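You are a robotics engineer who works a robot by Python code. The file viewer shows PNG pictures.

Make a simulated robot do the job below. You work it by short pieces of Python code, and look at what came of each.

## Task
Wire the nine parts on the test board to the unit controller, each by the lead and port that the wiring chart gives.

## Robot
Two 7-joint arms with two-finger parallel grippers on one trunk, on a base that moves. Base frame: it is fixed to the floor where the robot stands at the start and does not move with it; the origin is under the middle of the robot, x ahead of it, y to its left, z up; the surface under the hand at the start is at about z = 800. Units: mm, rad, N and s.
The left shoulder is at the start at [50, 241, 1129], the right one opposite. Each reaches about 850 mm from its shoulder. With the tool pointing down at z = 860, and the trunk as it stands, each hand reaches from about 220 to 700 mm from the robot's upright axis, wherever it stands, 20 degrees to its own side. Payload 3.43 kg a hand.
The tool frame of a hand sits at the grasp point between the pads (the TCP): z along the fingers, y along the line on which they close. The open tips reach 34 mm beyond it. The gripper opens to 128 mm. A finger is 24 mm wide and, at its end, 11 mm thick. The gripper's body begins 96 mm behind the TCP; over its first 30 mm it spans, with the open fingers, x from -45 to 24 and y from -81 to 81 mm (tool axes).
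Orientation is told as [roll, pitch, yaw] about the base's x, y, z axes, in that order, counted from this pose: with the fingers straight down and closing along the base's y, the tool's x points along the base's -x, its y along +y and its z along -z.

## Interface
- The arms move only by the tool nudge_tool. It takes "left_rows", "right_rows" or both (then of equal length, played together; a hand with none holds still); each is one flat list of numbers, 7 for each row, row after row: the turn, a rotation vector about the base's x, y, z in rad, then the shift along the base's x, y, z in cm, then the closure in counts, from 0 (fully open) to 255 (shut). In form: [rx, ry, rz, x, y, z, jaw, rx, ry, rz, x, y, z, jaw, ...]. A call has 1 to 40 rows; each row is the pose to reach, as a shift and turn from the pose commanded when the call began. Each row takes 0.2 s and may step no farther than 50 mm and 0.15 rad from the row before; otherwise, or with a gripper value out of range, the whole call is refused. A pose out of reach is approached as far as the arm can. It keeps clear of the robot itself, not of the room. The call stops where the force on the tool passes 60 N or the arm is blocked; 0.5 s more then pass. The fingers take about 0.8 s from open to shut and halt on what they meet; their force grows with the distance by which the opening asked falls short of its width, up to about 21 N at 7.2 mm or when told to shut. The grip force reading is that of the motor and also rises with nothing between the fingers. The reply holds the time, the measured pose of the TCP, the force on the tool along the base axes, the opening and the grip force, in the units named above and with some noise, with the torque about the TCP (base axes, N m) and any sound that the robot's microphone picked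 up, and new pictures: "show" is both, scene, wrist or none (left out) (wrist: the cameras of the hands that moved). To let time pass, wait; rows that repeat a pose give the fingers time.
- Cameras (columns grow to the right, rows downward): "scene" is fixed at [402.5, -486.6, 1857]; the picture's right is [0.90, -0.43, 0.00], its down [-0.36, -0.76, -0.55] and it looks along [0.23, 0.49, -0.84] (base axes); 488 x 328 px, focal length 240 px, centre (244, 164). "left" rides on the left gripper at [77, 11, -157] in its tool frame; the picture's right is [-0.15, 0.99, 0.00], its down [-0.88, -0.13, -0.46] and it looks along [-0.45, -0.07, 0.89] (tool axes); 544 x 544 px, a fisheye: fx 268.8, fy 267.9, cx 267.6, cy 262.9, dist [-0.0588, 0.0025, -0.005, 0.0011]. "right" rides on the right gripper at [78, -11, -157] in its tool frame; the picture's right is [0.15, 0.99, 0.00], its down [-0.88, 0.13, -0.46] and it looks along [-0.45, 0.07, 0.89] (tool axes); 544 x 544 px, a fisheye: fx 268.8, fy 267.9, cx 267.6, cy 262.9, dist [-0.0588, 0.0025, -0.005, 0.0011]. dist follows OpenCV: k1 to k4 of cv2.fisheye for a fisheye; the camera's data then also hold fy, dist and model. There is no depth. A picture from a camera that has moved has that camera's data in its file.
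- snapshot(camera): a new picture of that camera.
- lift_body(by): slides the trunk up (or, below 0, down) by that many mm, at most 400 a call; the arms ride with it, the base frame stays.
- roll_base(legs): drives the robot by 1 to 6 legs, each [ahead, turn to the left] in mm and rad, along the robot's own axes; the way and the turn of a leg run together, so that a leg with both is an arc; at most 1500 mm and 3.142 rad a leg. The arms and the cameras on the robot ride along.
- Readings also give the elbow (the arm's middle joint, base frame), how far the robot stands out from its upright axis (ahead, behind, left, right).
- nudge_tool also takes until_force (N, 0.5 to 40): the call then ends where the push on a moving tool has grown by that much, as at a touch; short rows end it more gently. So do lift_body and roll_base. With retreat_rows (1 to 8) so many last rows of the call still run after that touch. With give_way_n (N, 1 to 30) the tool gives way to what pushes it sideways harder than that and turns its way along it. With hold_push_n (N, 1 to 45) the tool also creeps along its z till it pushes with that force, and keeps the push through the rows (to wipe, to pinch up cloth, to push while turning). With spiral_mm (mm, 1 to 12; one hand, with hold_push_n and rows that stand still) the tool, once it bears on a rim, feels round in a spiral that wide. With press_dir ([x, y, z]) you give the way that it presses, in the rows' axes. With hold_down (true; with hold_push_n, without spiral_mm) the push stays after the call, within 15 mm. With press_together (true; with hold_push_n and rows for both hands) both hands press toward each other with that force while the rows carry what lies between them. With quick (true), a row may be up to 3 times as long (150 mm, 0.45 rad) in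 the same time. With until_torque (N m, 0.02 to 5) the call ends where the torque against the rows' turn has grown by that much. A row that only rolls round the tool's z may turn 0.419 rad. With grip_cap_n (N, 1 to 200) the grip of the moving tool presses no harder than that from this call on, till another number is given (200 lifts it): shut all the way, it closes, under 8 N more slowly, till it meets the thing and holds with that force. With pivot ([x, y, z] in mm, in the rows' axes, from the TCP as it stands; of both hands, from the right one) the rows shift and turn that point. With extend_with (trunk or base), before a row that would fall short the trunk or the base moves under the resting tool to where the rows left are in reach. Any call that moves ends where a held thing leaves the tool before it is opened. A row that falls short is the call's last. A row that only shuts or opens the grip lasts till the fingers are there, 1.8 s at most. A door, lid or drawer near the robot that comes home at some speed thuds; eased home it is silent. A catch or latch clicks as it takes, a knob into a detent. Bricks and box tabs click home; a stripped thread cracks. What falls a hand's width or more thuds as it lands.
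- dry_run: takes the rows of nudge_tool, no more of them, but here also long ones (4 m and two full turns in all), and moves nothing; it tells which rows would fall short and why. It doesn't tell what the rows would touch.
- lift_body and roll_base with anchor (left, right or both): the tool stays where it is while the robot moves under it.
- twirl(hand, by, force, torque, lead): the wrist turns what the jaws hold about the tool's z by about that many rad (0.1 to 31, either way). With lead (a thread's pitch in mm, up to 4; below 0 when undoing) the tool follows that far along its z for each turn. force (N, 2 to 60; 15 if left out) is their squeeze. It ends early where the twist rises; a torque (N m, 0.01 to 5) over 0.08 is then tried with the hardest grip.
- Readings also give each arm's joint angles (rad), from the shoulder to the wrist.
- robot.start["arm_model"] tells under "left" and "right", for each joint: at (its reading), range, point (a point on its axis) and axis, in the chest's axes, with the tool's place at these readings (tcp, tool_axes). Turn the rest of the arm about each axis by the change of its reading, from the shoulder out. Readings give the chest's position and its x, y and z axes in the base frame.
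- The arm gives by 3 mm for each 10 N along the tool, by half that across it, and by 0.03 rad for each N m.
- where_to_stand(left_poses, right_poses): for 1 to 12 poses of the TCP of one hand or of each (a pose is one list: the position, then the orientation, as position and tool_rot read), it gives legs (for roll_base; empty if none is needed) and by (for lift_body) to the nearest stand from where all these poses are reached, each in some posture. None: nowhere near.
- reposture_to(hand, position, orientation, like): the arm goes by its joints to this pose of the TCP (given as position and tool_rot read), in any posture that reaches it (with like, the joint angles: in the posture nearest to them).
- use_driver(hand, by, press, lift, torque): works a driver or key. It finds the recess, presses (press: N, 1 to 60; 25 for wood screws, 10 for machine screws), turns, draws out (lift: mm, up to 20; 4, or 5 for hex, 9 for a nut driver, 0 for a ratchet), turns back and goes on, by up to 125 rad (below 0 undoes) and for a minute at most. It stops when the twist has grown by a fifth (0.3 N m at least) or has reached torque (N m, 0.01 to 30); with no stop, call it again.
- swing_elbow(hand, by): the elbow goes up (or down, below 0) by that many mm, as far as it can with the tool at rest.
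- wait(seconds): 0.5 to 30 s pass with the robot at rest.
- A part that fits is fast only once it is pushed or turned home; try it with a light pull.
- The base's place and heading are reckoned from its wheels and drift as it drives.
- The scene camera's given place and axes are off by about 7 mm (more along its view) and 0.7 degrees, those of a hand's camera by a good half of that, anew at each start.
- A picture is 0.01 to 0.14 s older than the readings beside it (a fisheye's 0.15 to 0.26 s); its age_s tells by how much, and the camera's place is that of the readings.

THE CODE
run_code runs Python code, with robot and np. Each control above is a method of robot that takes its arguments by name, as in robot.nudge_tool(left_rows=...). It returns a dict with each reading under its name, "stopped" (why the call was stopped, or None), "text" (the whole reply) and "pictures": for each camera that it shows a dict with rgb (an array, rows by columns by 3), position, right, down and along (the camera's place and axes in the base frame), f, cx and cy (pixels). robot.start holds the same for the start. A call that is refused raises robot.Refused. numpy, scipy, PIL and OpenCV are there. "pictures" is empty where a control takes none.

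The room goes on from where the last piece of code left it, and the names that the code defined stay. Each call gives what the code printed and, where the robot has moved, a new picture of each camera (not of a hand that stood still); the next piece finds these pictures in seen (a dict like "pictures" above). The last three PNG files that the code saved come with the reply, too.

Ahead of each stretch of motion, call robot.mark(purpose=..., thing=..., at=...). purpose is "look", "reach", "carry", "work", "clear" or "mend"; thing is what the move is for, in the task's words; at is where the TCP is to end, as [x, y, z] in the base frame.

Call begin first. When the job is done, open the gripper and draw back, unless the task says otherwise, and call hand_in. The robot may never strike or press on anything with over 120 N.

Request:
begin()

```text
The code runs in /workdir/runs/start0.
time_s: 0.0
left_position: [337.3, 161.4, 1159.4]
left_tool_rot: [-0.002, 0.002, 0.002]
left_force: [-0.5, 0.0, -0.1]
left_torque: [-0.03, 0.02, -0.01]
left_grip_width: 128.1
left_gripper_force: 0.1
left_joint angles: [2.136, 0.686, -1.34, 1.848, 2.201, -1.97, 1.349]
left_elbow: [261.5, 422.5, 1270.6]
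right_position: [386.6, -212.2, 1204.1]
right_tool_rot: [0.001, -0.001, -0.003]
right_force: [-0.3, -0.8, 0.1]
right_torque: [0.01, -0.01, -0.02]
right_grip_width: 127.9
right_gripper_force: 0.0
right_joint angles: [2.342, 0.71, -1.606, 1.576, 2.197, -2.011, 1.002]
right_elbow: [227.4, -428.9, 1303.2]
trunk travel left (down, up): [-300.0, 101.0]
robot x, y, heading: [2.7, 1.9, 0.001]
stands out: [433.0, 280.0, 487.0, 491.0]
chest position: [-0.8, 0.5, 1129.6]
chest axes: [[1.0, 0.0, 0.0], [0.0, 1.0, 0.0], [0.0, 0.0, 1.0]]
at 0 s; pictures: scene, right, left
```

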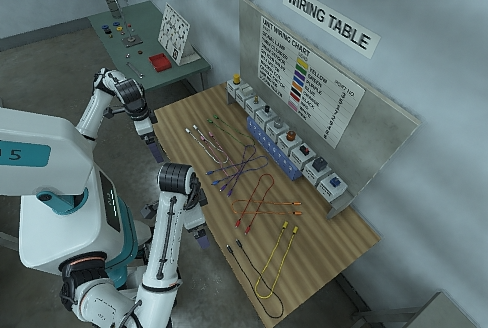

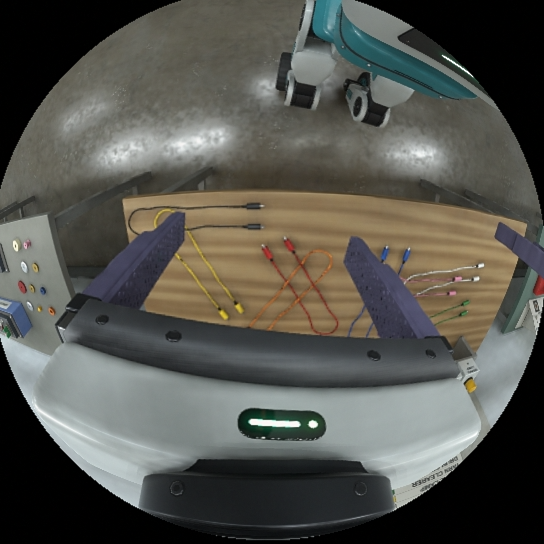

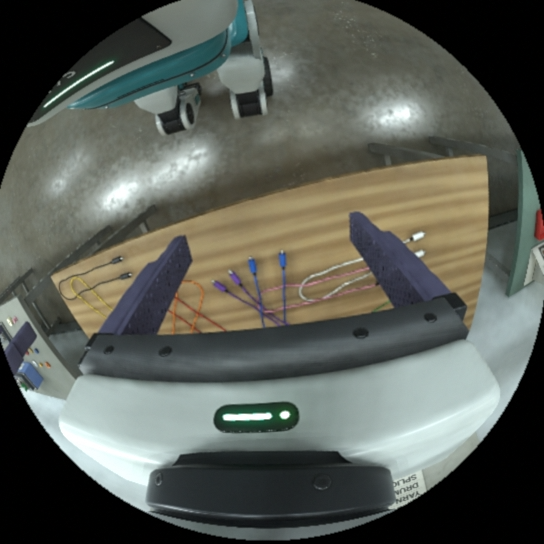

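```python
import os, json
from PIL import Image
print(os.getcwd(), os.listdir('.'))
st=robot.start
for k,v in st.items():
    if k=='pictures':
        for c,p in v.items():
            print(c,{kk:(vv if kk!='rgb' else vv.shape) for kk,vv in p.items()})
    else: print(k,v)
im=Image.fromarray(st['pictures']['scene']['rgb'])
im.resize((488*3,328*3),Image.LANCZOS).save('s0.png')
im.crop((220,0,430,220)).resize((210*6,220*6),Image.LANCZOS).save('s1.png')
```

```text
/workdir/runs/start0 ['now.json', '.link', '.new', '.mark', '.shown', 'printed.txt', 'pics']
stopped None
text time_s: 0.0
left_position: [337.3, 161.4, 1159.4]
left_tool_rot: [-0.002, 0.002, 0.002]
left_force: [-0.5, 0.0, -0.1]
left_torque: [-0.03, 0.02, -0.01]
left_grip_width: 128.1
left_gripper_force: 0.1
left_joint angles: [2.136, 0.686, -1.34, 1.848, 2.201, -1.97, 1.349]
left_elbow: [261.5, 422.5, 1270.6]
right_position: [386.6, -212.2, 1204.1]
right_tool_rot: [0.001, -0.001, -0.003]
right_force: [-0.3, -0.8, 0.1]
right_torque: [0.01, -0.01, -0.02]
right_grip_width: 127.9
right_gripper_force: 0.0
right_joint angles: [2.342, 0.71, -1.606, 1.576, 2.197, -2.011, 1.002]
right_elbow: [227.4, -428.9, 1303.2]
trunk travel left (down, up): [-300.0, 101.0]
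robot x, y, heading: [2.7, 1.9, 0.001]
stands out: [433.0, 280.0, 487.0, 491.0]
chest position: [-0.8, 0.5, 1129.6]
chest axes: [[1.0, 0.0, 0.0], [0.0, 1.0, 0.0], [0.0, 0.0, 1.0]]
time_s 0.0
left_position [337.3, 161.4, 1159.4]
left_tool_rot [-0.002, 0.002, 0.002]
left_force [-0.5, 0.0, -0.1]
left_torque [-0.03, 0.02, -0.01]
left_grip_width 128.1
left_gripper_force 0.1
left_joint angles [2.136, 0.686, -1.34, 1.848, 2.201, -1.97, 1.349]
left_elbow [261.5, 422.5, 1270.6]
right_position [386.6, -212.2, 1204.1]
right_tool_rot [0.001, -0.001, -0.003]
right_force [-0.3, -0.8, 0.1]
right_torque [0.01, -0.01, -0.02]
right_grip_width 127.9
right_gripper_force 0.0
right_joint angles [2.342, 0.71, -1.606, 1.576, 2.197, -2.011, 1.002]
right_elbow [227.4, -428.9, 1303.2]
trunk travel left (down, up) [-300.0, 101.0]
robot x, y, heading [2.7, 1.9, 0.001]
stands out [433.0, 280.0, 487.0, 491.0]
chest position [-0.8, 0.5, 1129.6]
chest axes [[1.0, 0.0, 0.0], [0.0, 1.0, 0.0], [0.0, 0.0, 1.0]]
scene {'position': array([ 402.5, -486.6, 1857. ]), 'right': array([ 0.9038, -0.428 ,  0.    ]), 'down': array([-0.3584, -0.7567, -0.5467]), 'along': array([ 0.234 ,  0.4941, -0.8373]), 'f': 240.5, 'cx': 244.0, 'cy': 164.0, 'age_s': 0.031, 'rgb': (328, 488, 3)}
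right {'position': array([ 307.7, -225.1, 1358.7]), 'right': array([-0.1429,  0.9898,  0.0014]), 'down': array([0.8805, 0.1265, 0.4569]), 'along': array([ 0.4521,  0.0665, -0.8895]), 'f': 268.8, 'cx': 267.6, 'cy': 262.9, 'fy': 267.9, 'dist': array([-0.0588,  0.0025, -0.005 ,  0.0011]), 'model': 'fisheye', 'age_s': 0.217, 'rgb': (544, 544, 3)}
left {'position': array([ 259.2,  171.4, 1316.2]), 'right': array([ 0.1457,  0.9893, -0.0029]), 'down': array([ 0.8806, -0.1284,  0.4562]), 'along': array([ 0.4509, -0.069 , -0.8899]), 'f': 268.8, 'cx': 267.6, 'cy': 262.9, 'fy': 267.9, 'dist': array([-0.0588,  0.0025, -0.005 ,  0.0011]), 'model': 'fisheye', 'age_s': 0.236, 'rgb': (544, 544, 3)}
arm_model {'left': {'at': [2.13593, 0.68539, -1.33971, 1.84795, 2.20086, -1.97048, 1.34931], 'range': [[-1.15192, 2.96706], [-0.40143, 2.56563], [-2.56563, 2.56563], [0.03491, 2.51327], [-2.86234, 2.86234], [-2.00713, 2.00713], [-3.00197, 3.00197]], 'point': [[50.0, 176.8, 0.0], [50.0, 241.2, 0.0], [110.8, 300.0, 38.6], [260.6, 422.3, 139.0], [294.9, 344.1, 187.3], [336.5, 161.0, 266.8], [336.5, 160.9, 211.8]], 'axis': [[0.0, -1.0, 0.0], [-0.5355, 0.0, 0.8445], [-0.6538, -0.633, -0.4146], [0.6437, -0.1773, -0.7444], [-0.2037, 0.898, -0.39], [-0.9753, -0.2209, 0.0008], [0.0005, 0.0011, 1.0]], 'slides': [False, False, False, False, False, False, False], 'tcp': [336.4, 160.7, 30.8], 'tool_axes': [[-1.0, -0.0011, 0.0005], [-0.0011, 1.0, -0.0011], [-0.0005, -0.0011, -1.0]]}, 'right': {'at': [2.34171, 0.71, -1.60588, 1.57568, 2.19789, -2.0101, 1.00147], 'range': [[-1.15192, 2.96706], [-0.40143, 2.56563], [-2.56563, 2.56563], [0.03491, 2.51327], [-2.86234, 2.86234], [-2.00713, 2.00713], [-3.00197, 3.00197]], 'point': [[50.0, -176.7, 0.0], [50.0, -241.1, 0.0], [100.6, -301.8, 49.1], [228.5, -428.1, 172.4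], [286.3, -368.0, 223.9], [386.1, -212.7, 310.8], [386.1, -212.6, 255.8]], 'axis': [[0.0, -1.0, 0.0], [0.6968, 0.0, -0.7173], [0.544, -0.6518, 0.5284], [-0.68, 0.0266, 0.7328], [0.489, 0.7611, 0.4262], [0.8414, -0.5404, -0.0004], [0.0003, 0.0011, -1.0]], 'slides': [False, False, False, False, False, False, False], 'tcp': [386.1, -212.4, 74.8], 'tool_axes': [[-1.0, 0.0016, -0.0003], [0.0016, 1.0, 0.0011], [0.0003, 0.0011, -1.0]]}}
at 0 s; pictures: s0.png, s1.png
```

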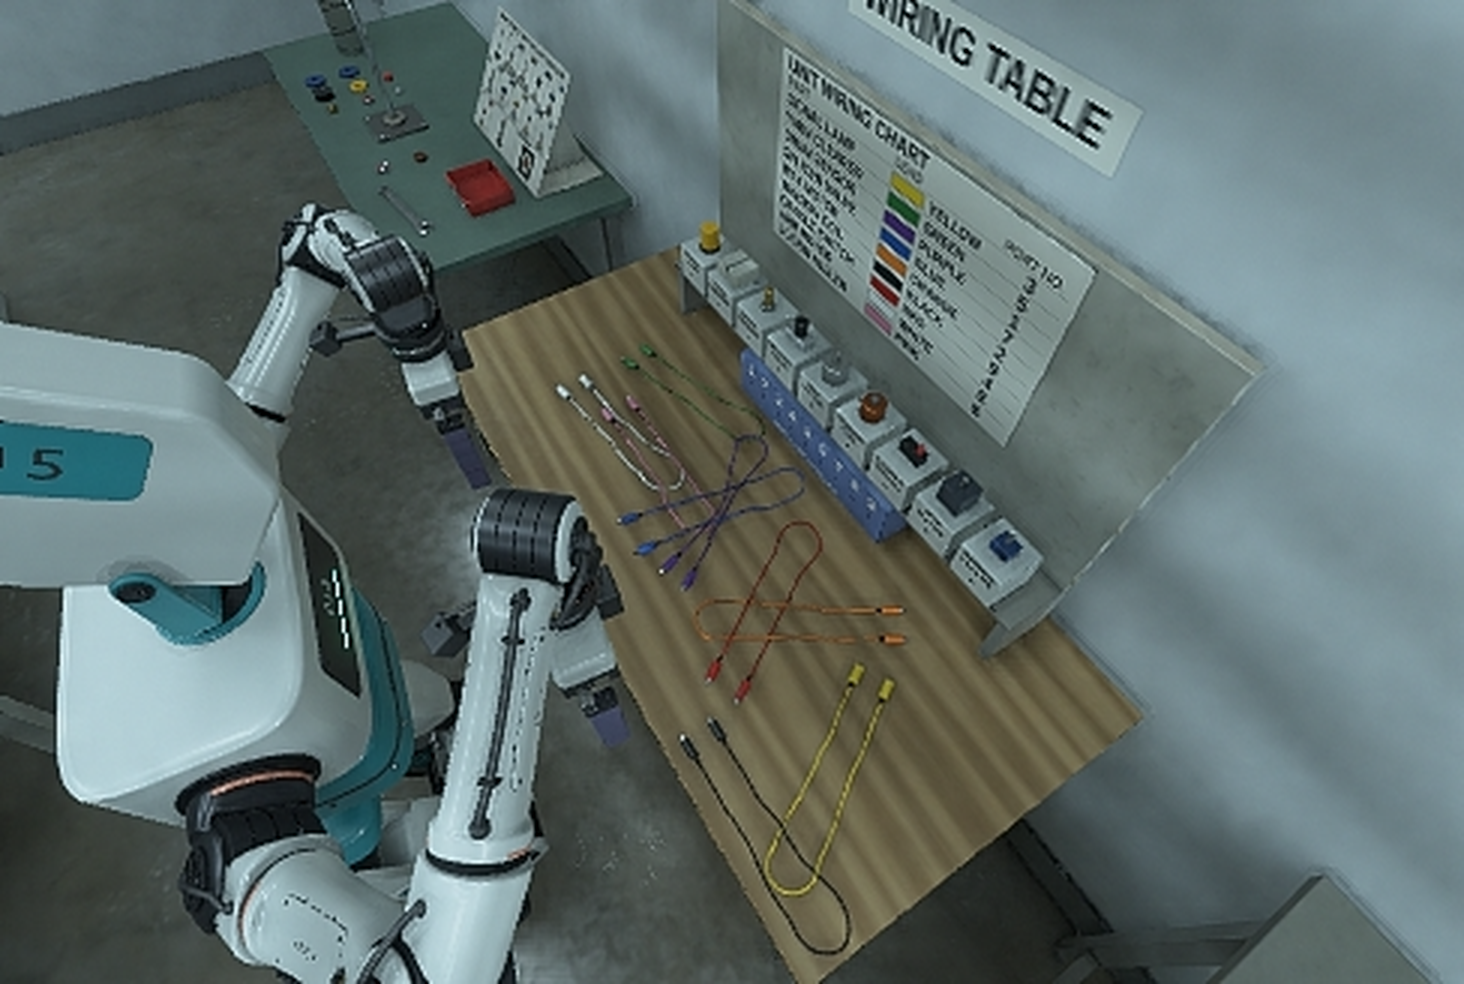

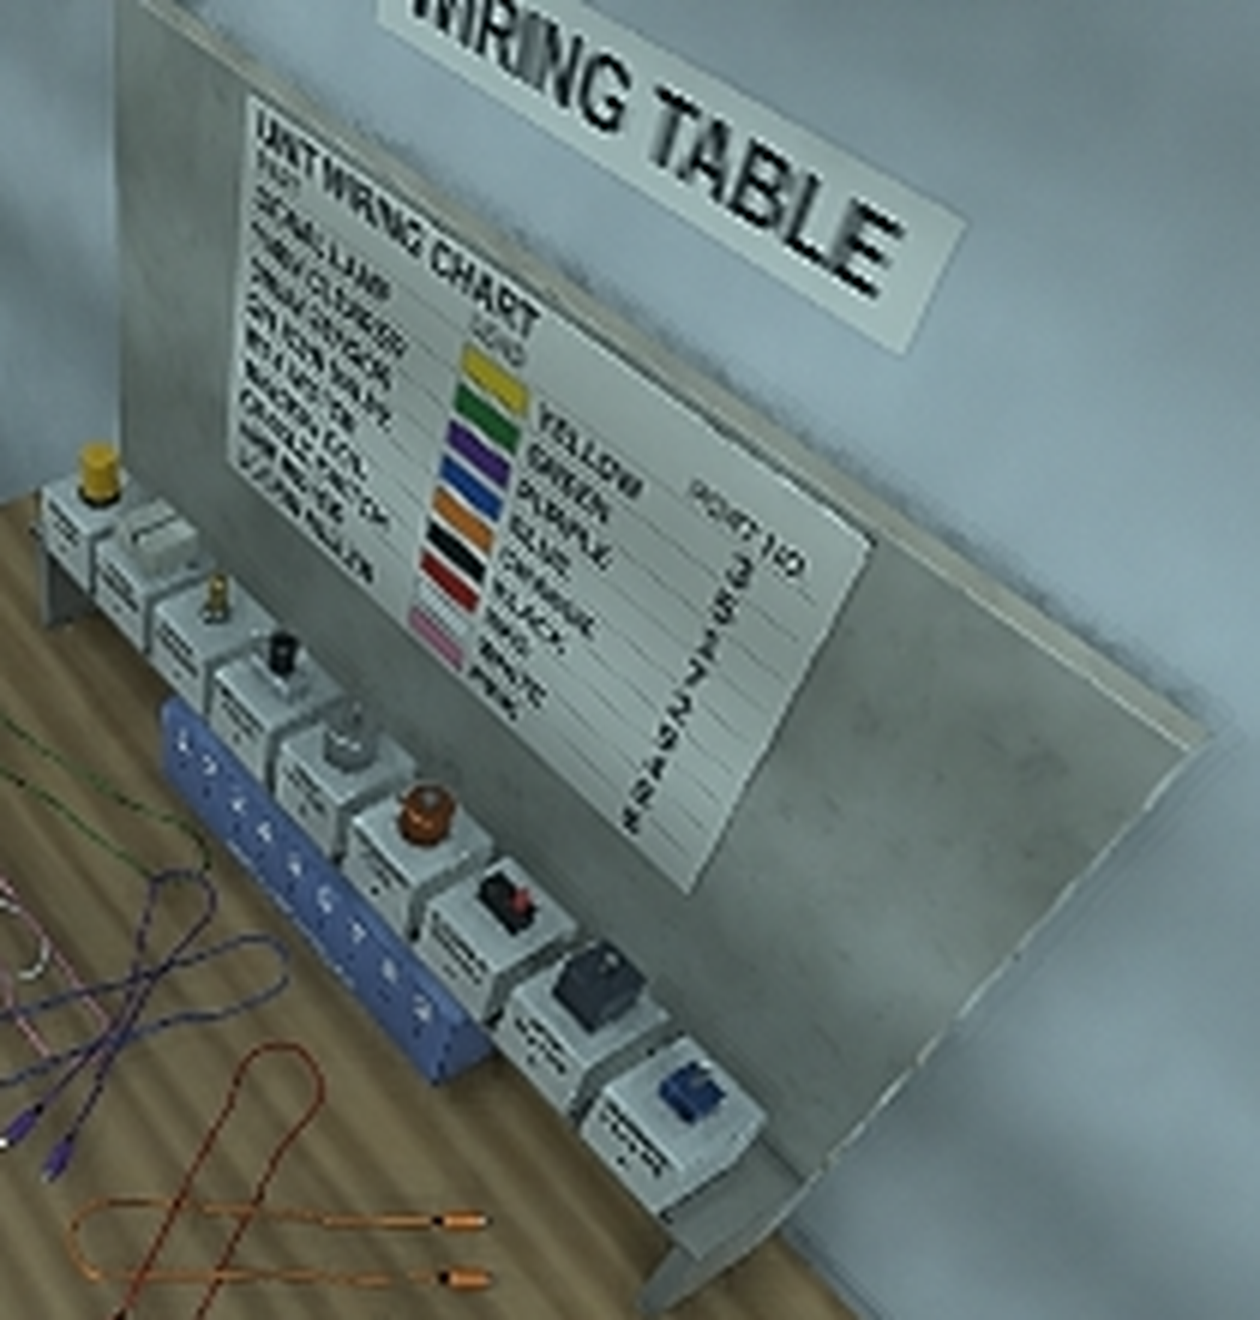

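```python
import cv2, time
from scipy.spatial.transform import Rotation as Rot
def snap(cam,n=1):
    ps=[robot.snapshot(camera=cam) for i in range(n)]
    ps=[p['pictures'][cam] for p in ps]
    p=dict(ps[-1]); p['rgb']=np.mean([q['rgb'].astype(np.float32) for q in ps],0)
    for k in ['position','right','down','along']:
        p[k]=np.mean([q[k] for q in ps],0)
    return p
def camR(p):
    M=np.array([p['right'],p['down'],p['along']],float)
    u,s,vt=np.linalg.svd(M); return u@vt
def proj(p,P):
    P=np.asarray(P,float); sh=P.shape[:-1]
    c=(P.reshape(-1,3)-p['position'])@camR(p).T
    if p.get('model')=='fisheye':
        r=np.hypot(c[:,0],c[:,1])+1e-12; th=np.arctan2(r,c[:,2]); k=p['dist']
        td=th*(1+k[0]*th**2+k[1]*th**4+k[2]*th**6+k[3]*th**8)
        uv=np.stack([p['cx']+p['f']*td*c[:,0]/r,p['cy']+p['fy']*td*c[:,1]/r],1)
    else:
        uv=np.stack([p['cx']+p['f']*c[:,0]/c[:,2],p['cy']+p['f']*c[:,1]/c[:,2]],1)
    return uv.reshape(sh+(2,))
def ray(p,u,v):
    if p.get('model')=='fisheye':
        x=(u-p['cx'])/p['f']; y=(v-p['cy'])/p['fy']; td=np.hypot(x,y)+1e-12; k=p['dist']; th=td
        for i in range(20):
            f=th*(1+k[0]*th**2+k[1]*th**4+k[2]*th**6+k[3]*th**8)-td
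            th-=f/(1+3*k[0]*th**2+5*k[1]*th**4+7*k[2]*th**6+9*k[3]*th**8)
        c=np.array([np.sin(th)*x/td,np.sin(th)*y/td,np.cos(th)])
    else:
        c=np.array([(u-p['cx'])/p['f'],(v-p['cy'])/p['f'],1.]); c/=np.linalg.norm(c)
    return camR(p).T@c
def hit(p,u,v,val,ax=2):
    d=ray(p,u,v); o=np.array(p['position'],float); return o+d*(val-o[ax])/d[ax]
def tri(obs):
    A=np.zeros((3,3)); b=np.zeros(3)
    for p,u,v in obs:
        d=ray(p,u,v); M=np.eye(3)-np.outer(d,d); A+=M; b+=M@p['position']
    X=np.linalg.solve(A,b)
    return X,[np.round(proj(p,X)-[u,v],1) for p,u,v in obs]
def warp(p,O,U,V,W,H):
    jj,ii=np.meshgrid(np.arange(W),np.arange(H))
    P=np.asarray(O,float)+jj[...,None]*np.asarray(U,float)+ii[...,None]*np.asarray(V,float)
    uv=proj(p,P).astype(np.float32)
    return cv2.remap(p['rgb'].astype(np.float32),uv[...,0],uv[...,1],cv2.INTER_CUBIC)
def save(a,name,gain=1.0):
    Image.fromarray(np.clip(np.asarray(a,float)*gain,0,255).astype(np.uint8)).save(name)
def top(p,z,x0,x1,y0,y1,s,grid=50,gain=1.0):
    # picture: up = +x, left = +y
    W=int((y1-y0)*s);H=int((x1-x0)*s)
    a=np.clip(warp(p,[x1,y1,z],[0,-1/s,0],[-1/s,0,0],W,H)*gain,0,255).astype(np.uint8).copy()
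    if grid:
        for x in range(int(np.ceil(x0/grid))*grid,int(x1)+1,grid):
            r=int(round((x1-x)*s)); cv2.putText(a,str(x),(2,r+4),0,0.4,(255,255,0),1)
            for y in range(int(np.ceil(y0/grid))*grid,int(y1)+1,grid):
                c=int(round((y1-y)*s)); cv2.drawMarker(a,(c,r),(0,255,255),cv2.MARKER_CROSS,5,1)
        for y in range(int(np.ceil(y0/grid))*grid,int(y1)+1,grid):
            c=int(round((y1-y)*s)); cv2.putText(a,str(y),(c-12,12),0,0.4,(255,255,0),1)
    return a
S0=snap('scene',12); L0=snap('left',8); R0=snap('right',8)
save(top(S0,800,300,950,-650,650,1.2,gain=1.3),'a.png')
save(top(L0,800,300,750,-650,650,1.2),'b.png')
save(top(R0,800,300,750,-650,650,1.2),'c.png')
```

```text
at 0 s; pictures: a.png, b.png, c.png
```

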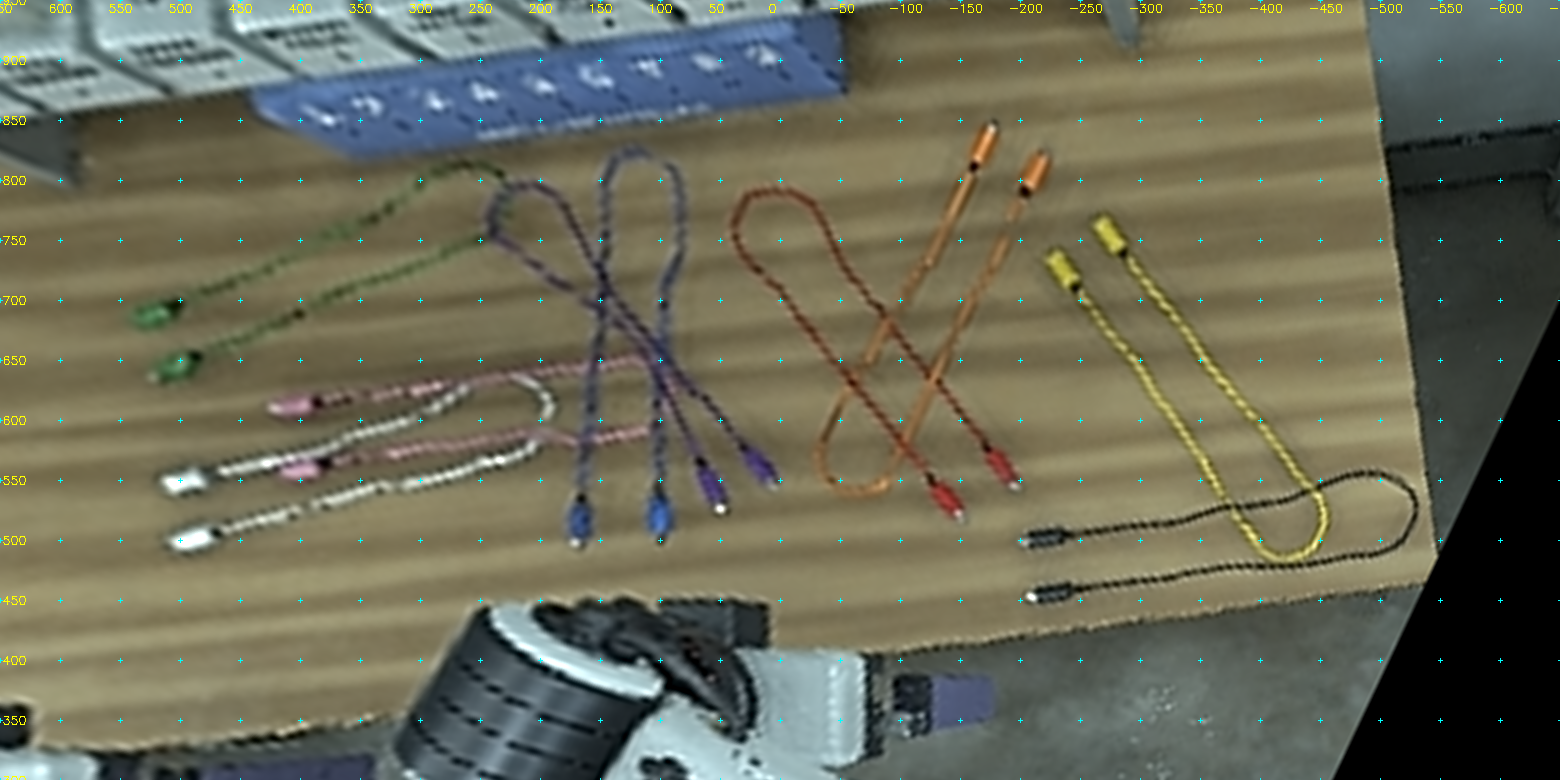

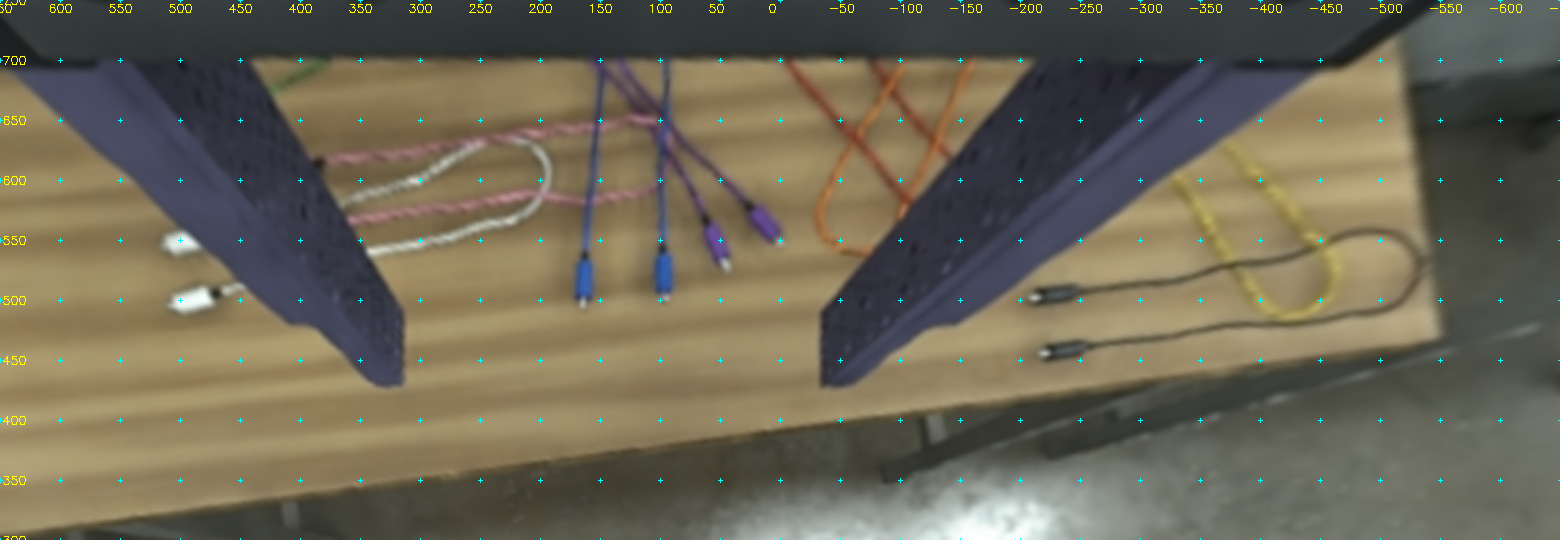

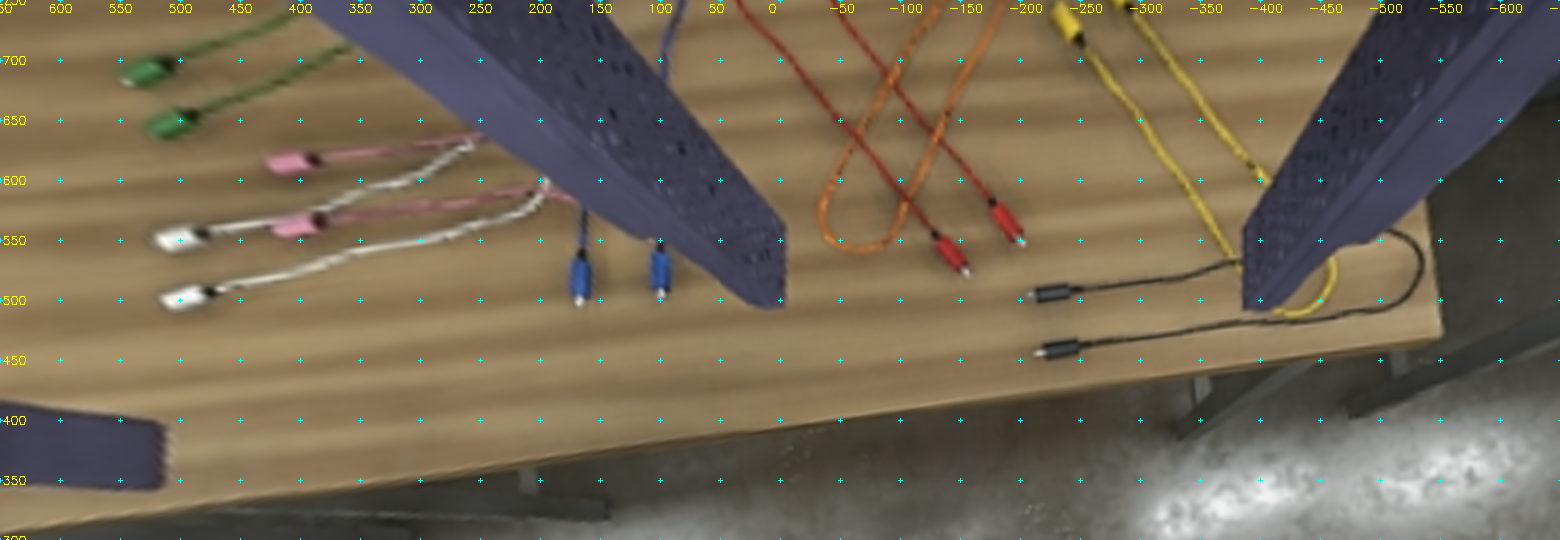

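```python
TH=0.132
eu=np.array([np.cos(TH),np.sin(TH),0]); ev=np.array([-np.sin(TH),np.cos(TH),0]); ez=np.array([0,0,1.])
def T2B(u,v,z): return u*eu+v*ev+z*ez
def B2T(P): P=np.asarray(P,float); return np.stack([P@eu,P@ev,P@ez],-1)
def front(p,u,v0,v1,z0,z1,s,grid=50,gain=1.0):
    W=int((v1-v0)*s);H=int((z1-z0)*s)
    a=np.clip(warp(p,T2B(u,v1,z1),-ev/s,-ez/s,W,H)*gain,0,255).astype(np.uint8).copy()
    if grid:
        for z in range(int(np.ceil(z0/grid))*grid,int(z1)+1,grid):
            r=int(round((z1-z)*s)); cv2.putText(a,str(z),(2,r+4),0,0.4,(255,255,0),1)
            for v in range(int(np.ceil(v0/grid))*grid,int(v1)+1,grid):
                c=int(round((v1-v)*s)); cv2.drawMarker(a,(c,r),(255,0,0),cv2.MARKER_CROSS,5,1)
        for v in range(int(np.ceil(v0/grid))*grid,int(v1)+1,grid):
            c=int(round((v1-v)*s)); cv2.putText(a,str(v),(c-12,12),0,0.4,(255,255,0),1)
    return a
save(front(S0,857,-480,520,760,1100,1.6,gain=1.4),'a.png')
save(front(S0,980,-480,520,950,1450,1.6,gain=1.4,grid=0),'b.png')
save(cv2.resize(S0['rgb'][60:230,215:360],None,fx=8,fy=8,interpolation=cv2.INTER_CUBIC),'c.png',1.4)
```

```text
at 0 s; pictures: a.png, b.png, c.png
```

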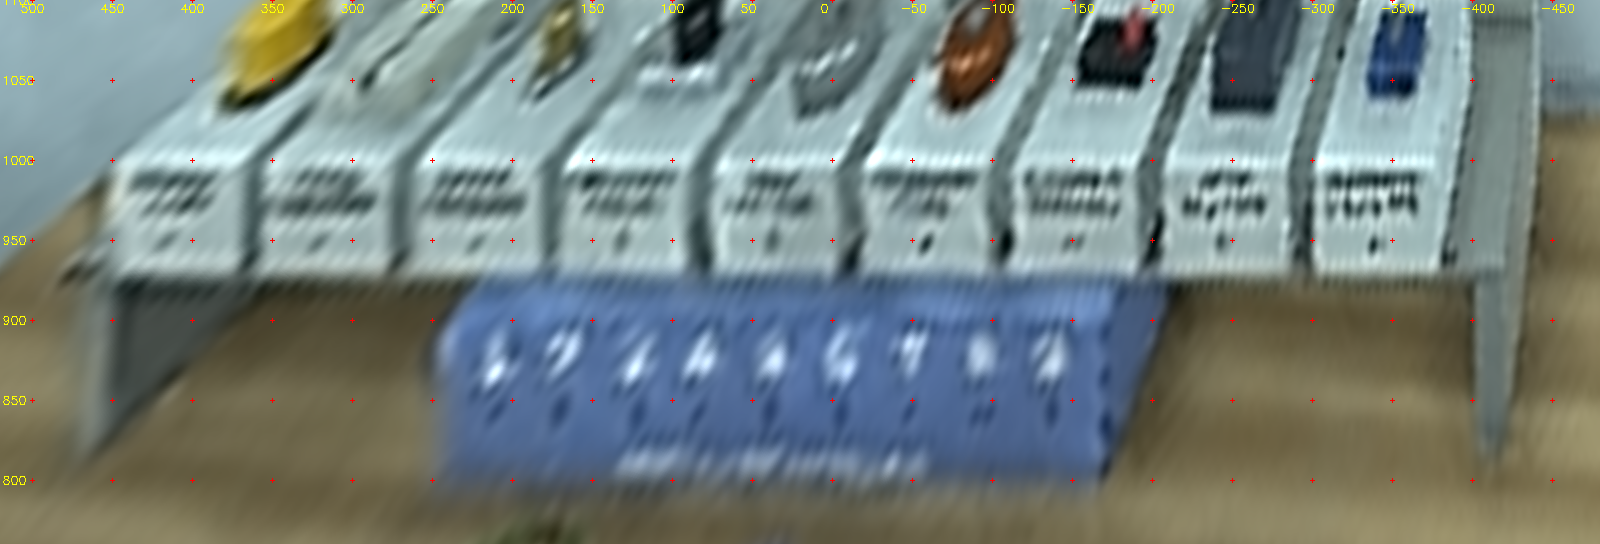

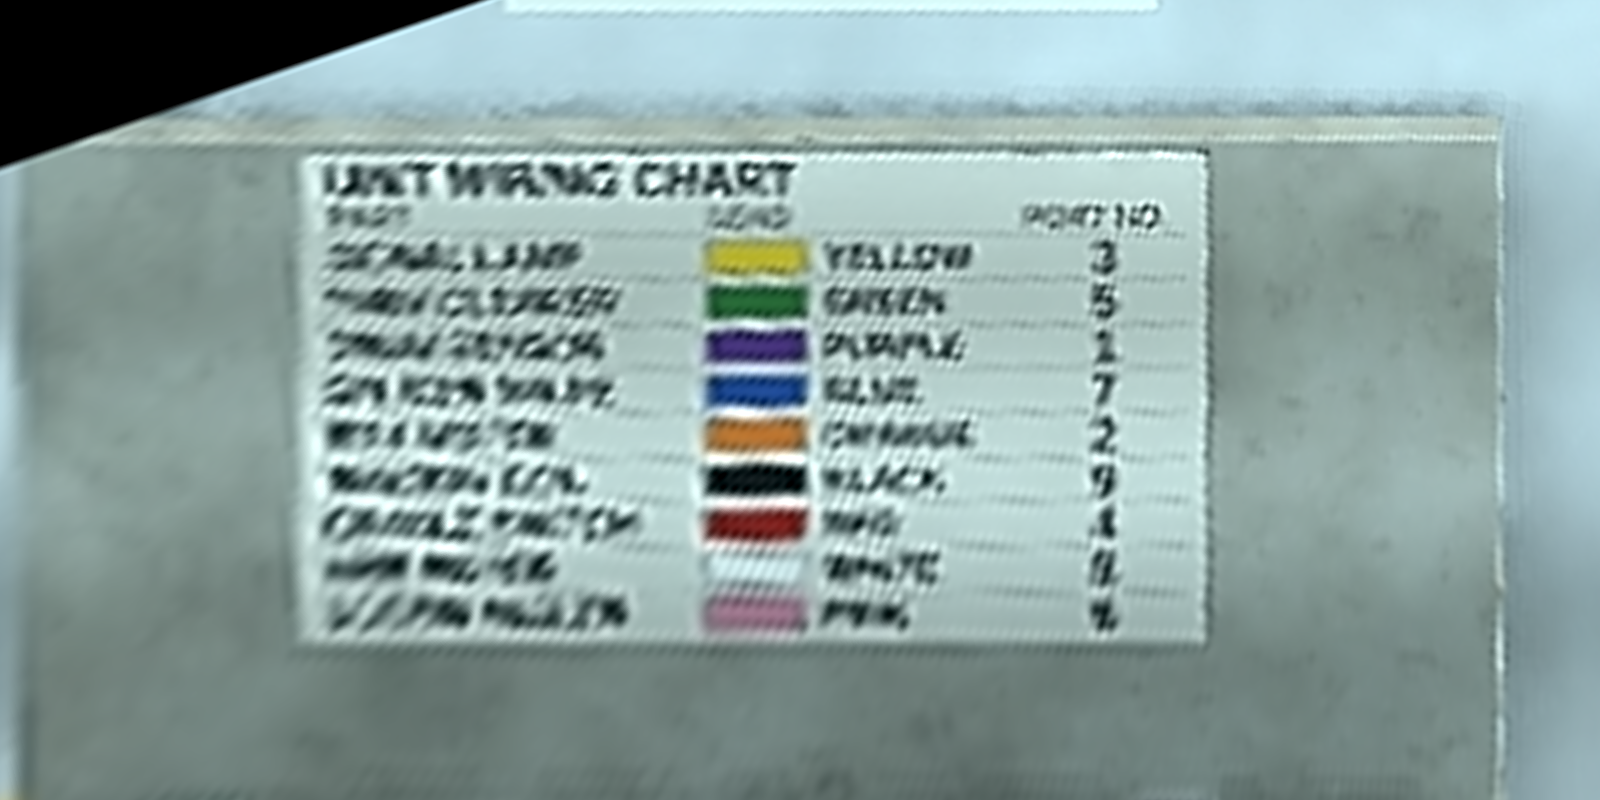

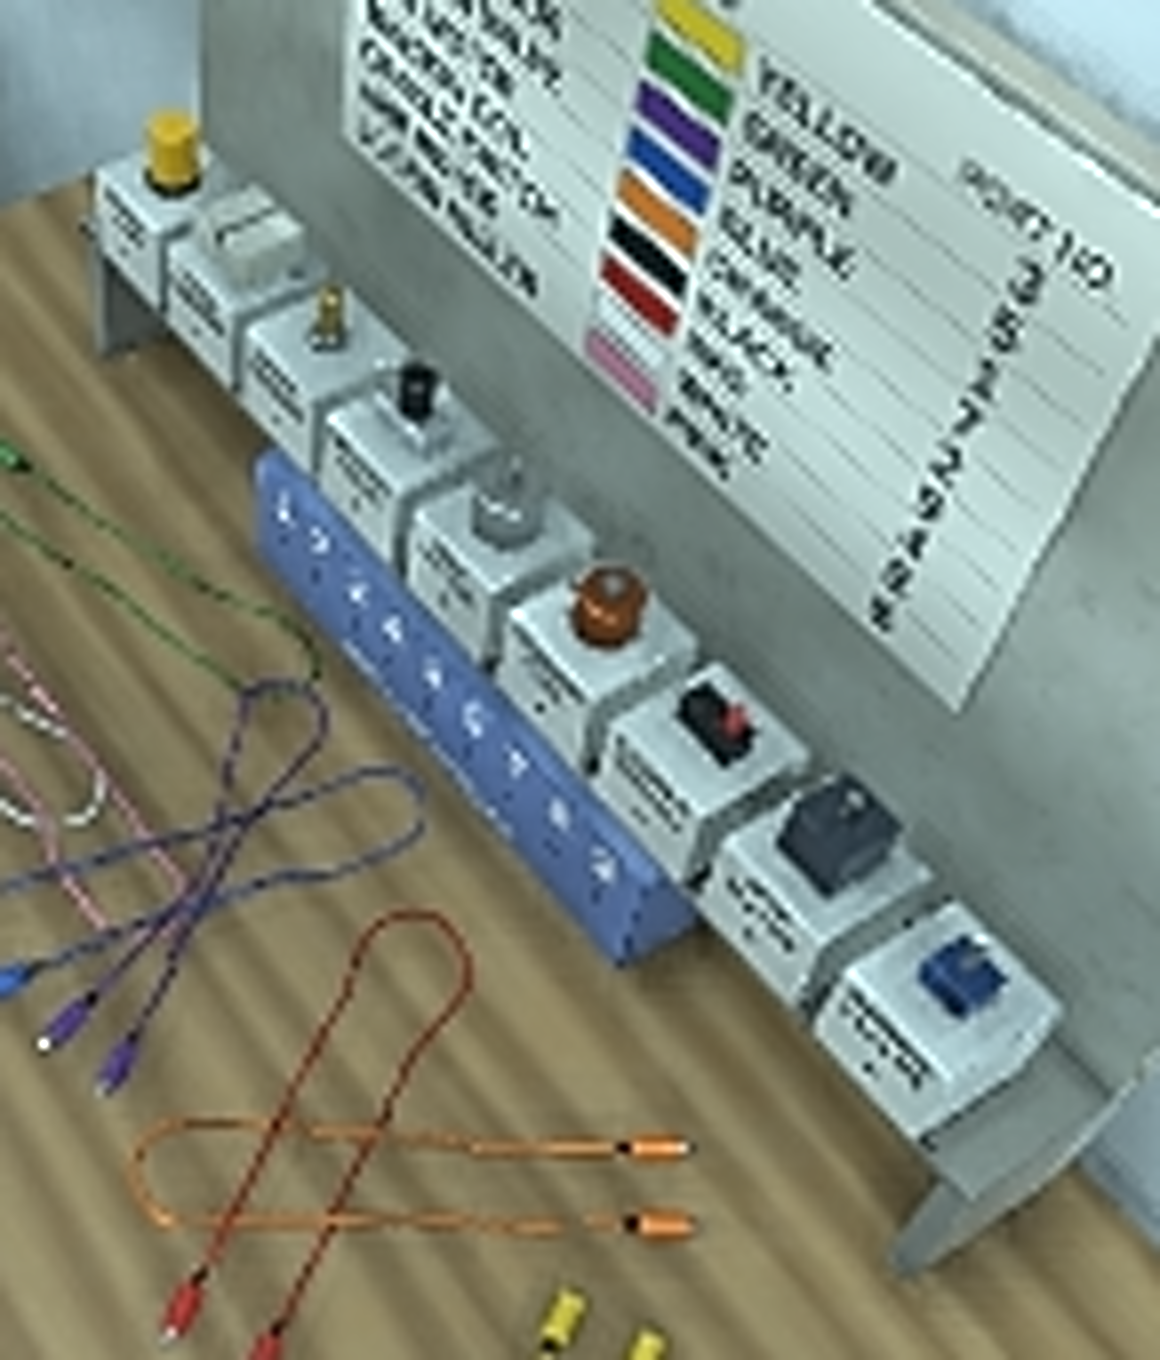

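```python
from scipy.optimize import least_squares
AM=robot.start['arm_model']
def rv2R(v): return cv2.Rodrigues(np.asarray(v,float).reshape(3,1))[0]
def R2rv(R): return Rot.from_matrix(R).as_rotvec()
R0T=np.diag([-1.,1,-1])
def rpy2R(r): return Rot.from_euler('xyz',r).as_matrix()@R0T
def R2rpy(R): return Rot.from_matrix(R@R0T).as_euler('xyz')
def toolR(head,tilt,roll=0):
    return rv2R([0,0,head])@rv2R([roll,0,0])@rv2R([0,-tilt,0])@R0T
ARM={h:dict(at=np.array(AM[h]['at']),rng=np.array(AM[h]['range']),pt=np.array(AM[h]['point']),ax=np.array([a/np.linalg.norm(a) for a in np.array(AM[h]['axis'])]),tcp=np.array(AM[h]['tcp']),R=np.array(AM[h]['tool_axes']).T) for h in ['left','right']}
def fk(h,q,jac=False):
    A=ARM[h]; R=np.eye(3); t=np.zeros(3); pts=[];axs=[]
    for i in range(7):
        pts.append(R@A['pt'][i]+t); axs.append(R@A['ax'][i])
        Ri=rv2R(A['ax'][i]*(q[i]-A['at'][i])); t=t+R@(A['pt'][i]-Ri@A['pt'][i]); R=R@Ri
    p=R@A['tcp']+t; Rt=R@A['R']
    if jac:
        pts=np.array(pts);axs=np.array(axs)
        return p,Rt,pts,np.vstack([np.cross(axs,p-pts).T,axs.T*200])
    return p,Rt,np.array(pts)
def ik(h,p,R,q0,it=80,center=0.1):
    A=ARM[h]; q=np.array(q0,float); lo,hi=A['rng'].T; mid=(lo+hi)/2; half=(hi-lo)/2
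    for k in range(it):
        pp,Rt,pts,J=fk(h,q,True)
        e=np.r_[p-pp,200*cv2.Rodrigues(R@Rt.T)[0].ravel()]
        Ji=J.T@np.linalg.inv(J@J.T+100*np.eye(6))
        x=(q-mid)/half
        dq=Ji@e+(np.eye(7)-Ji@J)@(-center*x**5)*(k<it-10)
        dq*=min(1,0.3/(np.abs(dq).max()+1e-9)); q=np.clip(q+dq,lo,hi)
    pp,Rt,pts=fk(h,q); e=np.linalg.norm(np.r_[p-pp,200*cv2.Rodrigues(R@Rt.T)[0].ravel()])
    return q,e,np.min(np.minimum(q-lo,hi-q)),pts[3]
def best_ik(h,P,R,chest,head):
    Rc=rv2R([0,0,head]); p=Rc.T@(P-chest); Rl=Rc.T@R; out=[]
    for q7 in [-2,0,2]:
        q0=np.array([1.3,0.7,-1.0,1.3,2.0,-1.0,q7])
        out.append(ik(h,p,Rl,q0,50))
    out.sort(key=lambda o:(o[1]>2,-o[2] if o[1]<=2 else o[1])); return out[0]
plugs0={'green':[(690,522,108),(645,502,115)],'white':[(550,497,98),(501,492,102)],'pink':[(613,407,96),(562,400,100)],
'blue':[(516,165,178),(521,99,181)],'purple':[(545,54,-158),(563,15,-140)],'red':[(537,-141,-140),(563,-186,-145)],
'orange':[(830,-170,-20),(808,-213,-25)],'yellow':[(727,-236,35),(755,-274,38)],'black':[(505,-226,97),(458,-231,97)]}
a=np.radians(35)
for bu,cz in [(150,1130),(150,1200),(190,1130)]:
    chest=T2B(bu,12,cz); print('base u',bu,'chest z',cz)
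    for c,l in plugs0.items():
        s=c
        for h in ['left','right']:
            x,y,hd=l[0]; R=toolR(np.radians(hd),a); P=np.array([x,y,808])-30*R[:,2]
            q,e,m,el=best_ik(h,P,R,chest,TH); s+=f'  {h} e{e:.0f} m{m:.2f} q7 {q[6]:.1f}'
        print(s)
    for nm,vs,z in [('port',213-43.7*np.arange(9),845),('part',415-94*np.arange(9),948)]:
        for h in ['left','right']:
            s=nm+' '+h
            for v in vs:
                R=toolR(TH,a); P=T2B(843,v,z)-30*R[:,2]
                q,e,m,el=best_ik(h,P,R,chest,TH); s+=f' | e{e:.0f} m{m:.2f}'
            print(s)
```

```text
base u 150 chest z 1130
green  left e0 m0.34 q7 2.1  right e260 m0.11 q7 -0.9
white  left e0 m0.21 q7 2.5  right e190 m0.00 q7 -0.6
pink  left e0 m0.23 q7 2.5  right e123 m0.00 q7 -0.8
blue  left e0 m0.20 q7 -2.3  right e0 m0.25 q7 -2.0
purple  left e0 m0.30 q7 -1.9  right e0 m0.14 q7 -2.4
red  left e0 m0.00 q7 -1.6  right e0 m0.18 q7 -2.7
orange  left e273 m0.00 q7 0.5  right e0 m0.71 q7 1.4
yellow  left e498 m0.00 q7 1.7  right e0 m0.70 q7 0.0
black  left e417 m0.00 q7 3.0  right e0 m0.50 q7 -1.4
port left | e0 m0.89 | e0 m0.86 | e0 m0.78 | e0 m0.66 | e0 m0.54 | e0 m0.40 | e0 m0.23 | e0 m0.01 | e194 m0.00
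port right | e153 m0.00 | e145 m0.00 | e39 m0.00 | e0 m0.20 | e0 m0.37 | e0 m0.51 | e0 m0.64 | e0 m0.76 | e0 m0.86
part left | e0 m0.85 | e0 m0.80 | e0 m0.76 | e0 m0.72 | e0 m0.55 | e0 m0.22 | e172 m0.00 | e200 m0.00 | e350 m0.05
part right | e408 m0.06 | e299 m0.04 | e155 m0.00 | e55 m0.00 | e0 m0.37 | e0 m0.66 | e0 m0.73 | e0 m0.78 | e0 m0.82
base u 150 chest z 1200
green  left e0 m0.35 q7 2.0  right e275 m0.11 q7 -1.0
white  left e0 m0.28 q7 2.5  right e327 m0.00 q7 -1.0
pink  left e0 m0.27 q7 2.5  right e201 m0.00 q7 -1.1
blue  left e0 m0.25 q7 -2.4  right e0 m0.17 q7 -2.1
purple  left e0 m0.35 q7 -2.1  right e0 m0.19 q7 -2.5
red  left e62 m0.00 q7 -1.8  right e0 m0.25 q7 -2.7
orange  left e160 m0.00 q7 0.8  right e0 m0.81 q7 1.4
yellow  left e509 m0.00 q7 1.8  right e0 m0.80 q7 0.0
black  left e471 m0.00 q7 3.0  right e0 m0.61 q7 -1.5
port left | e0 m0.96 | e0 m0.86 | e0 m0.75 | e0 m0.63 | e0 m0.50 | e0 m0.35 | e0 m0.18 | e80 m0.00 | e93 m0.00
port right | e170 m0.00 | e90 m0.00 | e106 m0.00 | e0 m0.13 | e0 m0.32 | e0 m0.47 | e0 m0.61 | e0 m0.73 | e0 m0.84
part left | e0 m0.98 | e0 m0.92 | e0 m0.85 | e0 m0.80 | e0 m0.55 | e0 m0.22 | e211 m0.00 | e208 m0.01 | e347 m0.05
part right | e406 m0.05 | e293 m0.04 | e144 m0.00 | e55 m0.00 | e0 m0.37 | e0 m0.66 | e0 m0.82 | e0 m0.88 | e0 m0.95
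base u 190 chest z 1130
green  left e0 m0.28 q7 2.3  right e263 m0.10 q7 -0.9
white  left e0 m0.17 q7 2.5  right e134 m0.00 q7 -0.4
pink  left e0 m0.20 q7 2.6  right e5 m0.00 q7 -0.5
blue  left e0 m0.26 q7 -2.2  right e0 m0.35 q7 -1.8
purple  left e0 m0.37 q7 -1.8  right e0 m0.21 q7 -2.3
red  left e0 m0.11 q7 -1.4  right e0 m0.21 q7 -2.6
orange  left e241 m0.00 q7 0.6  right e0 m0.65 q7 1.5
yellow  left e460 m0.00 q7 1.8  right e0 m0.55 q7 0.1
black  left e423 m0.00 q7 3.0  right e0 m0.38 q7 -1.5
port left | e0 m0.83 | e0 m0.80 | e0 m0.78 | e0 m0.74 | e0 m0.62 | e0 m0.48 | e0 m0.34 | e0 m0.17 | e32 m0.00
port right | e231 m0.00 | e64 m0.00 | e0 m0.13 | e0 m0.31 | e0 m0.45 | e0 m0.59 | e0 m0.72 | e0 m0.77 | e0 m0.80
part left | e0 m0.83 | e0 m0.77 | e0 m0.71 | e0 m0.67 | e0 m0.62 | e0 m0.32 | e66 m0.00 | e325 m0.00 | e332 m0.00
part right | e418 m0.00 | e287 m0.00 | e258 m0.00 | e0 m0.11 | e0 m0.46 | e0 m0.66 | e0 m0.68 | e0 m0.74 | e0 m0.80
at 0 s; pictures: none, as the robot has not moved
```

```python
save(top(R0,803,420,760,-560,50,2.5,grid=0),'a.png')
save(top(L0,803,470,720,-200,520,2.2,grid=0),'b.png')
save(top(S0,803,470,870,-250,300,2.8,grid=0,gain=1.4),'c.png')
```

```text
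at 0 s; pictures: a.png, b.png, c.png
```

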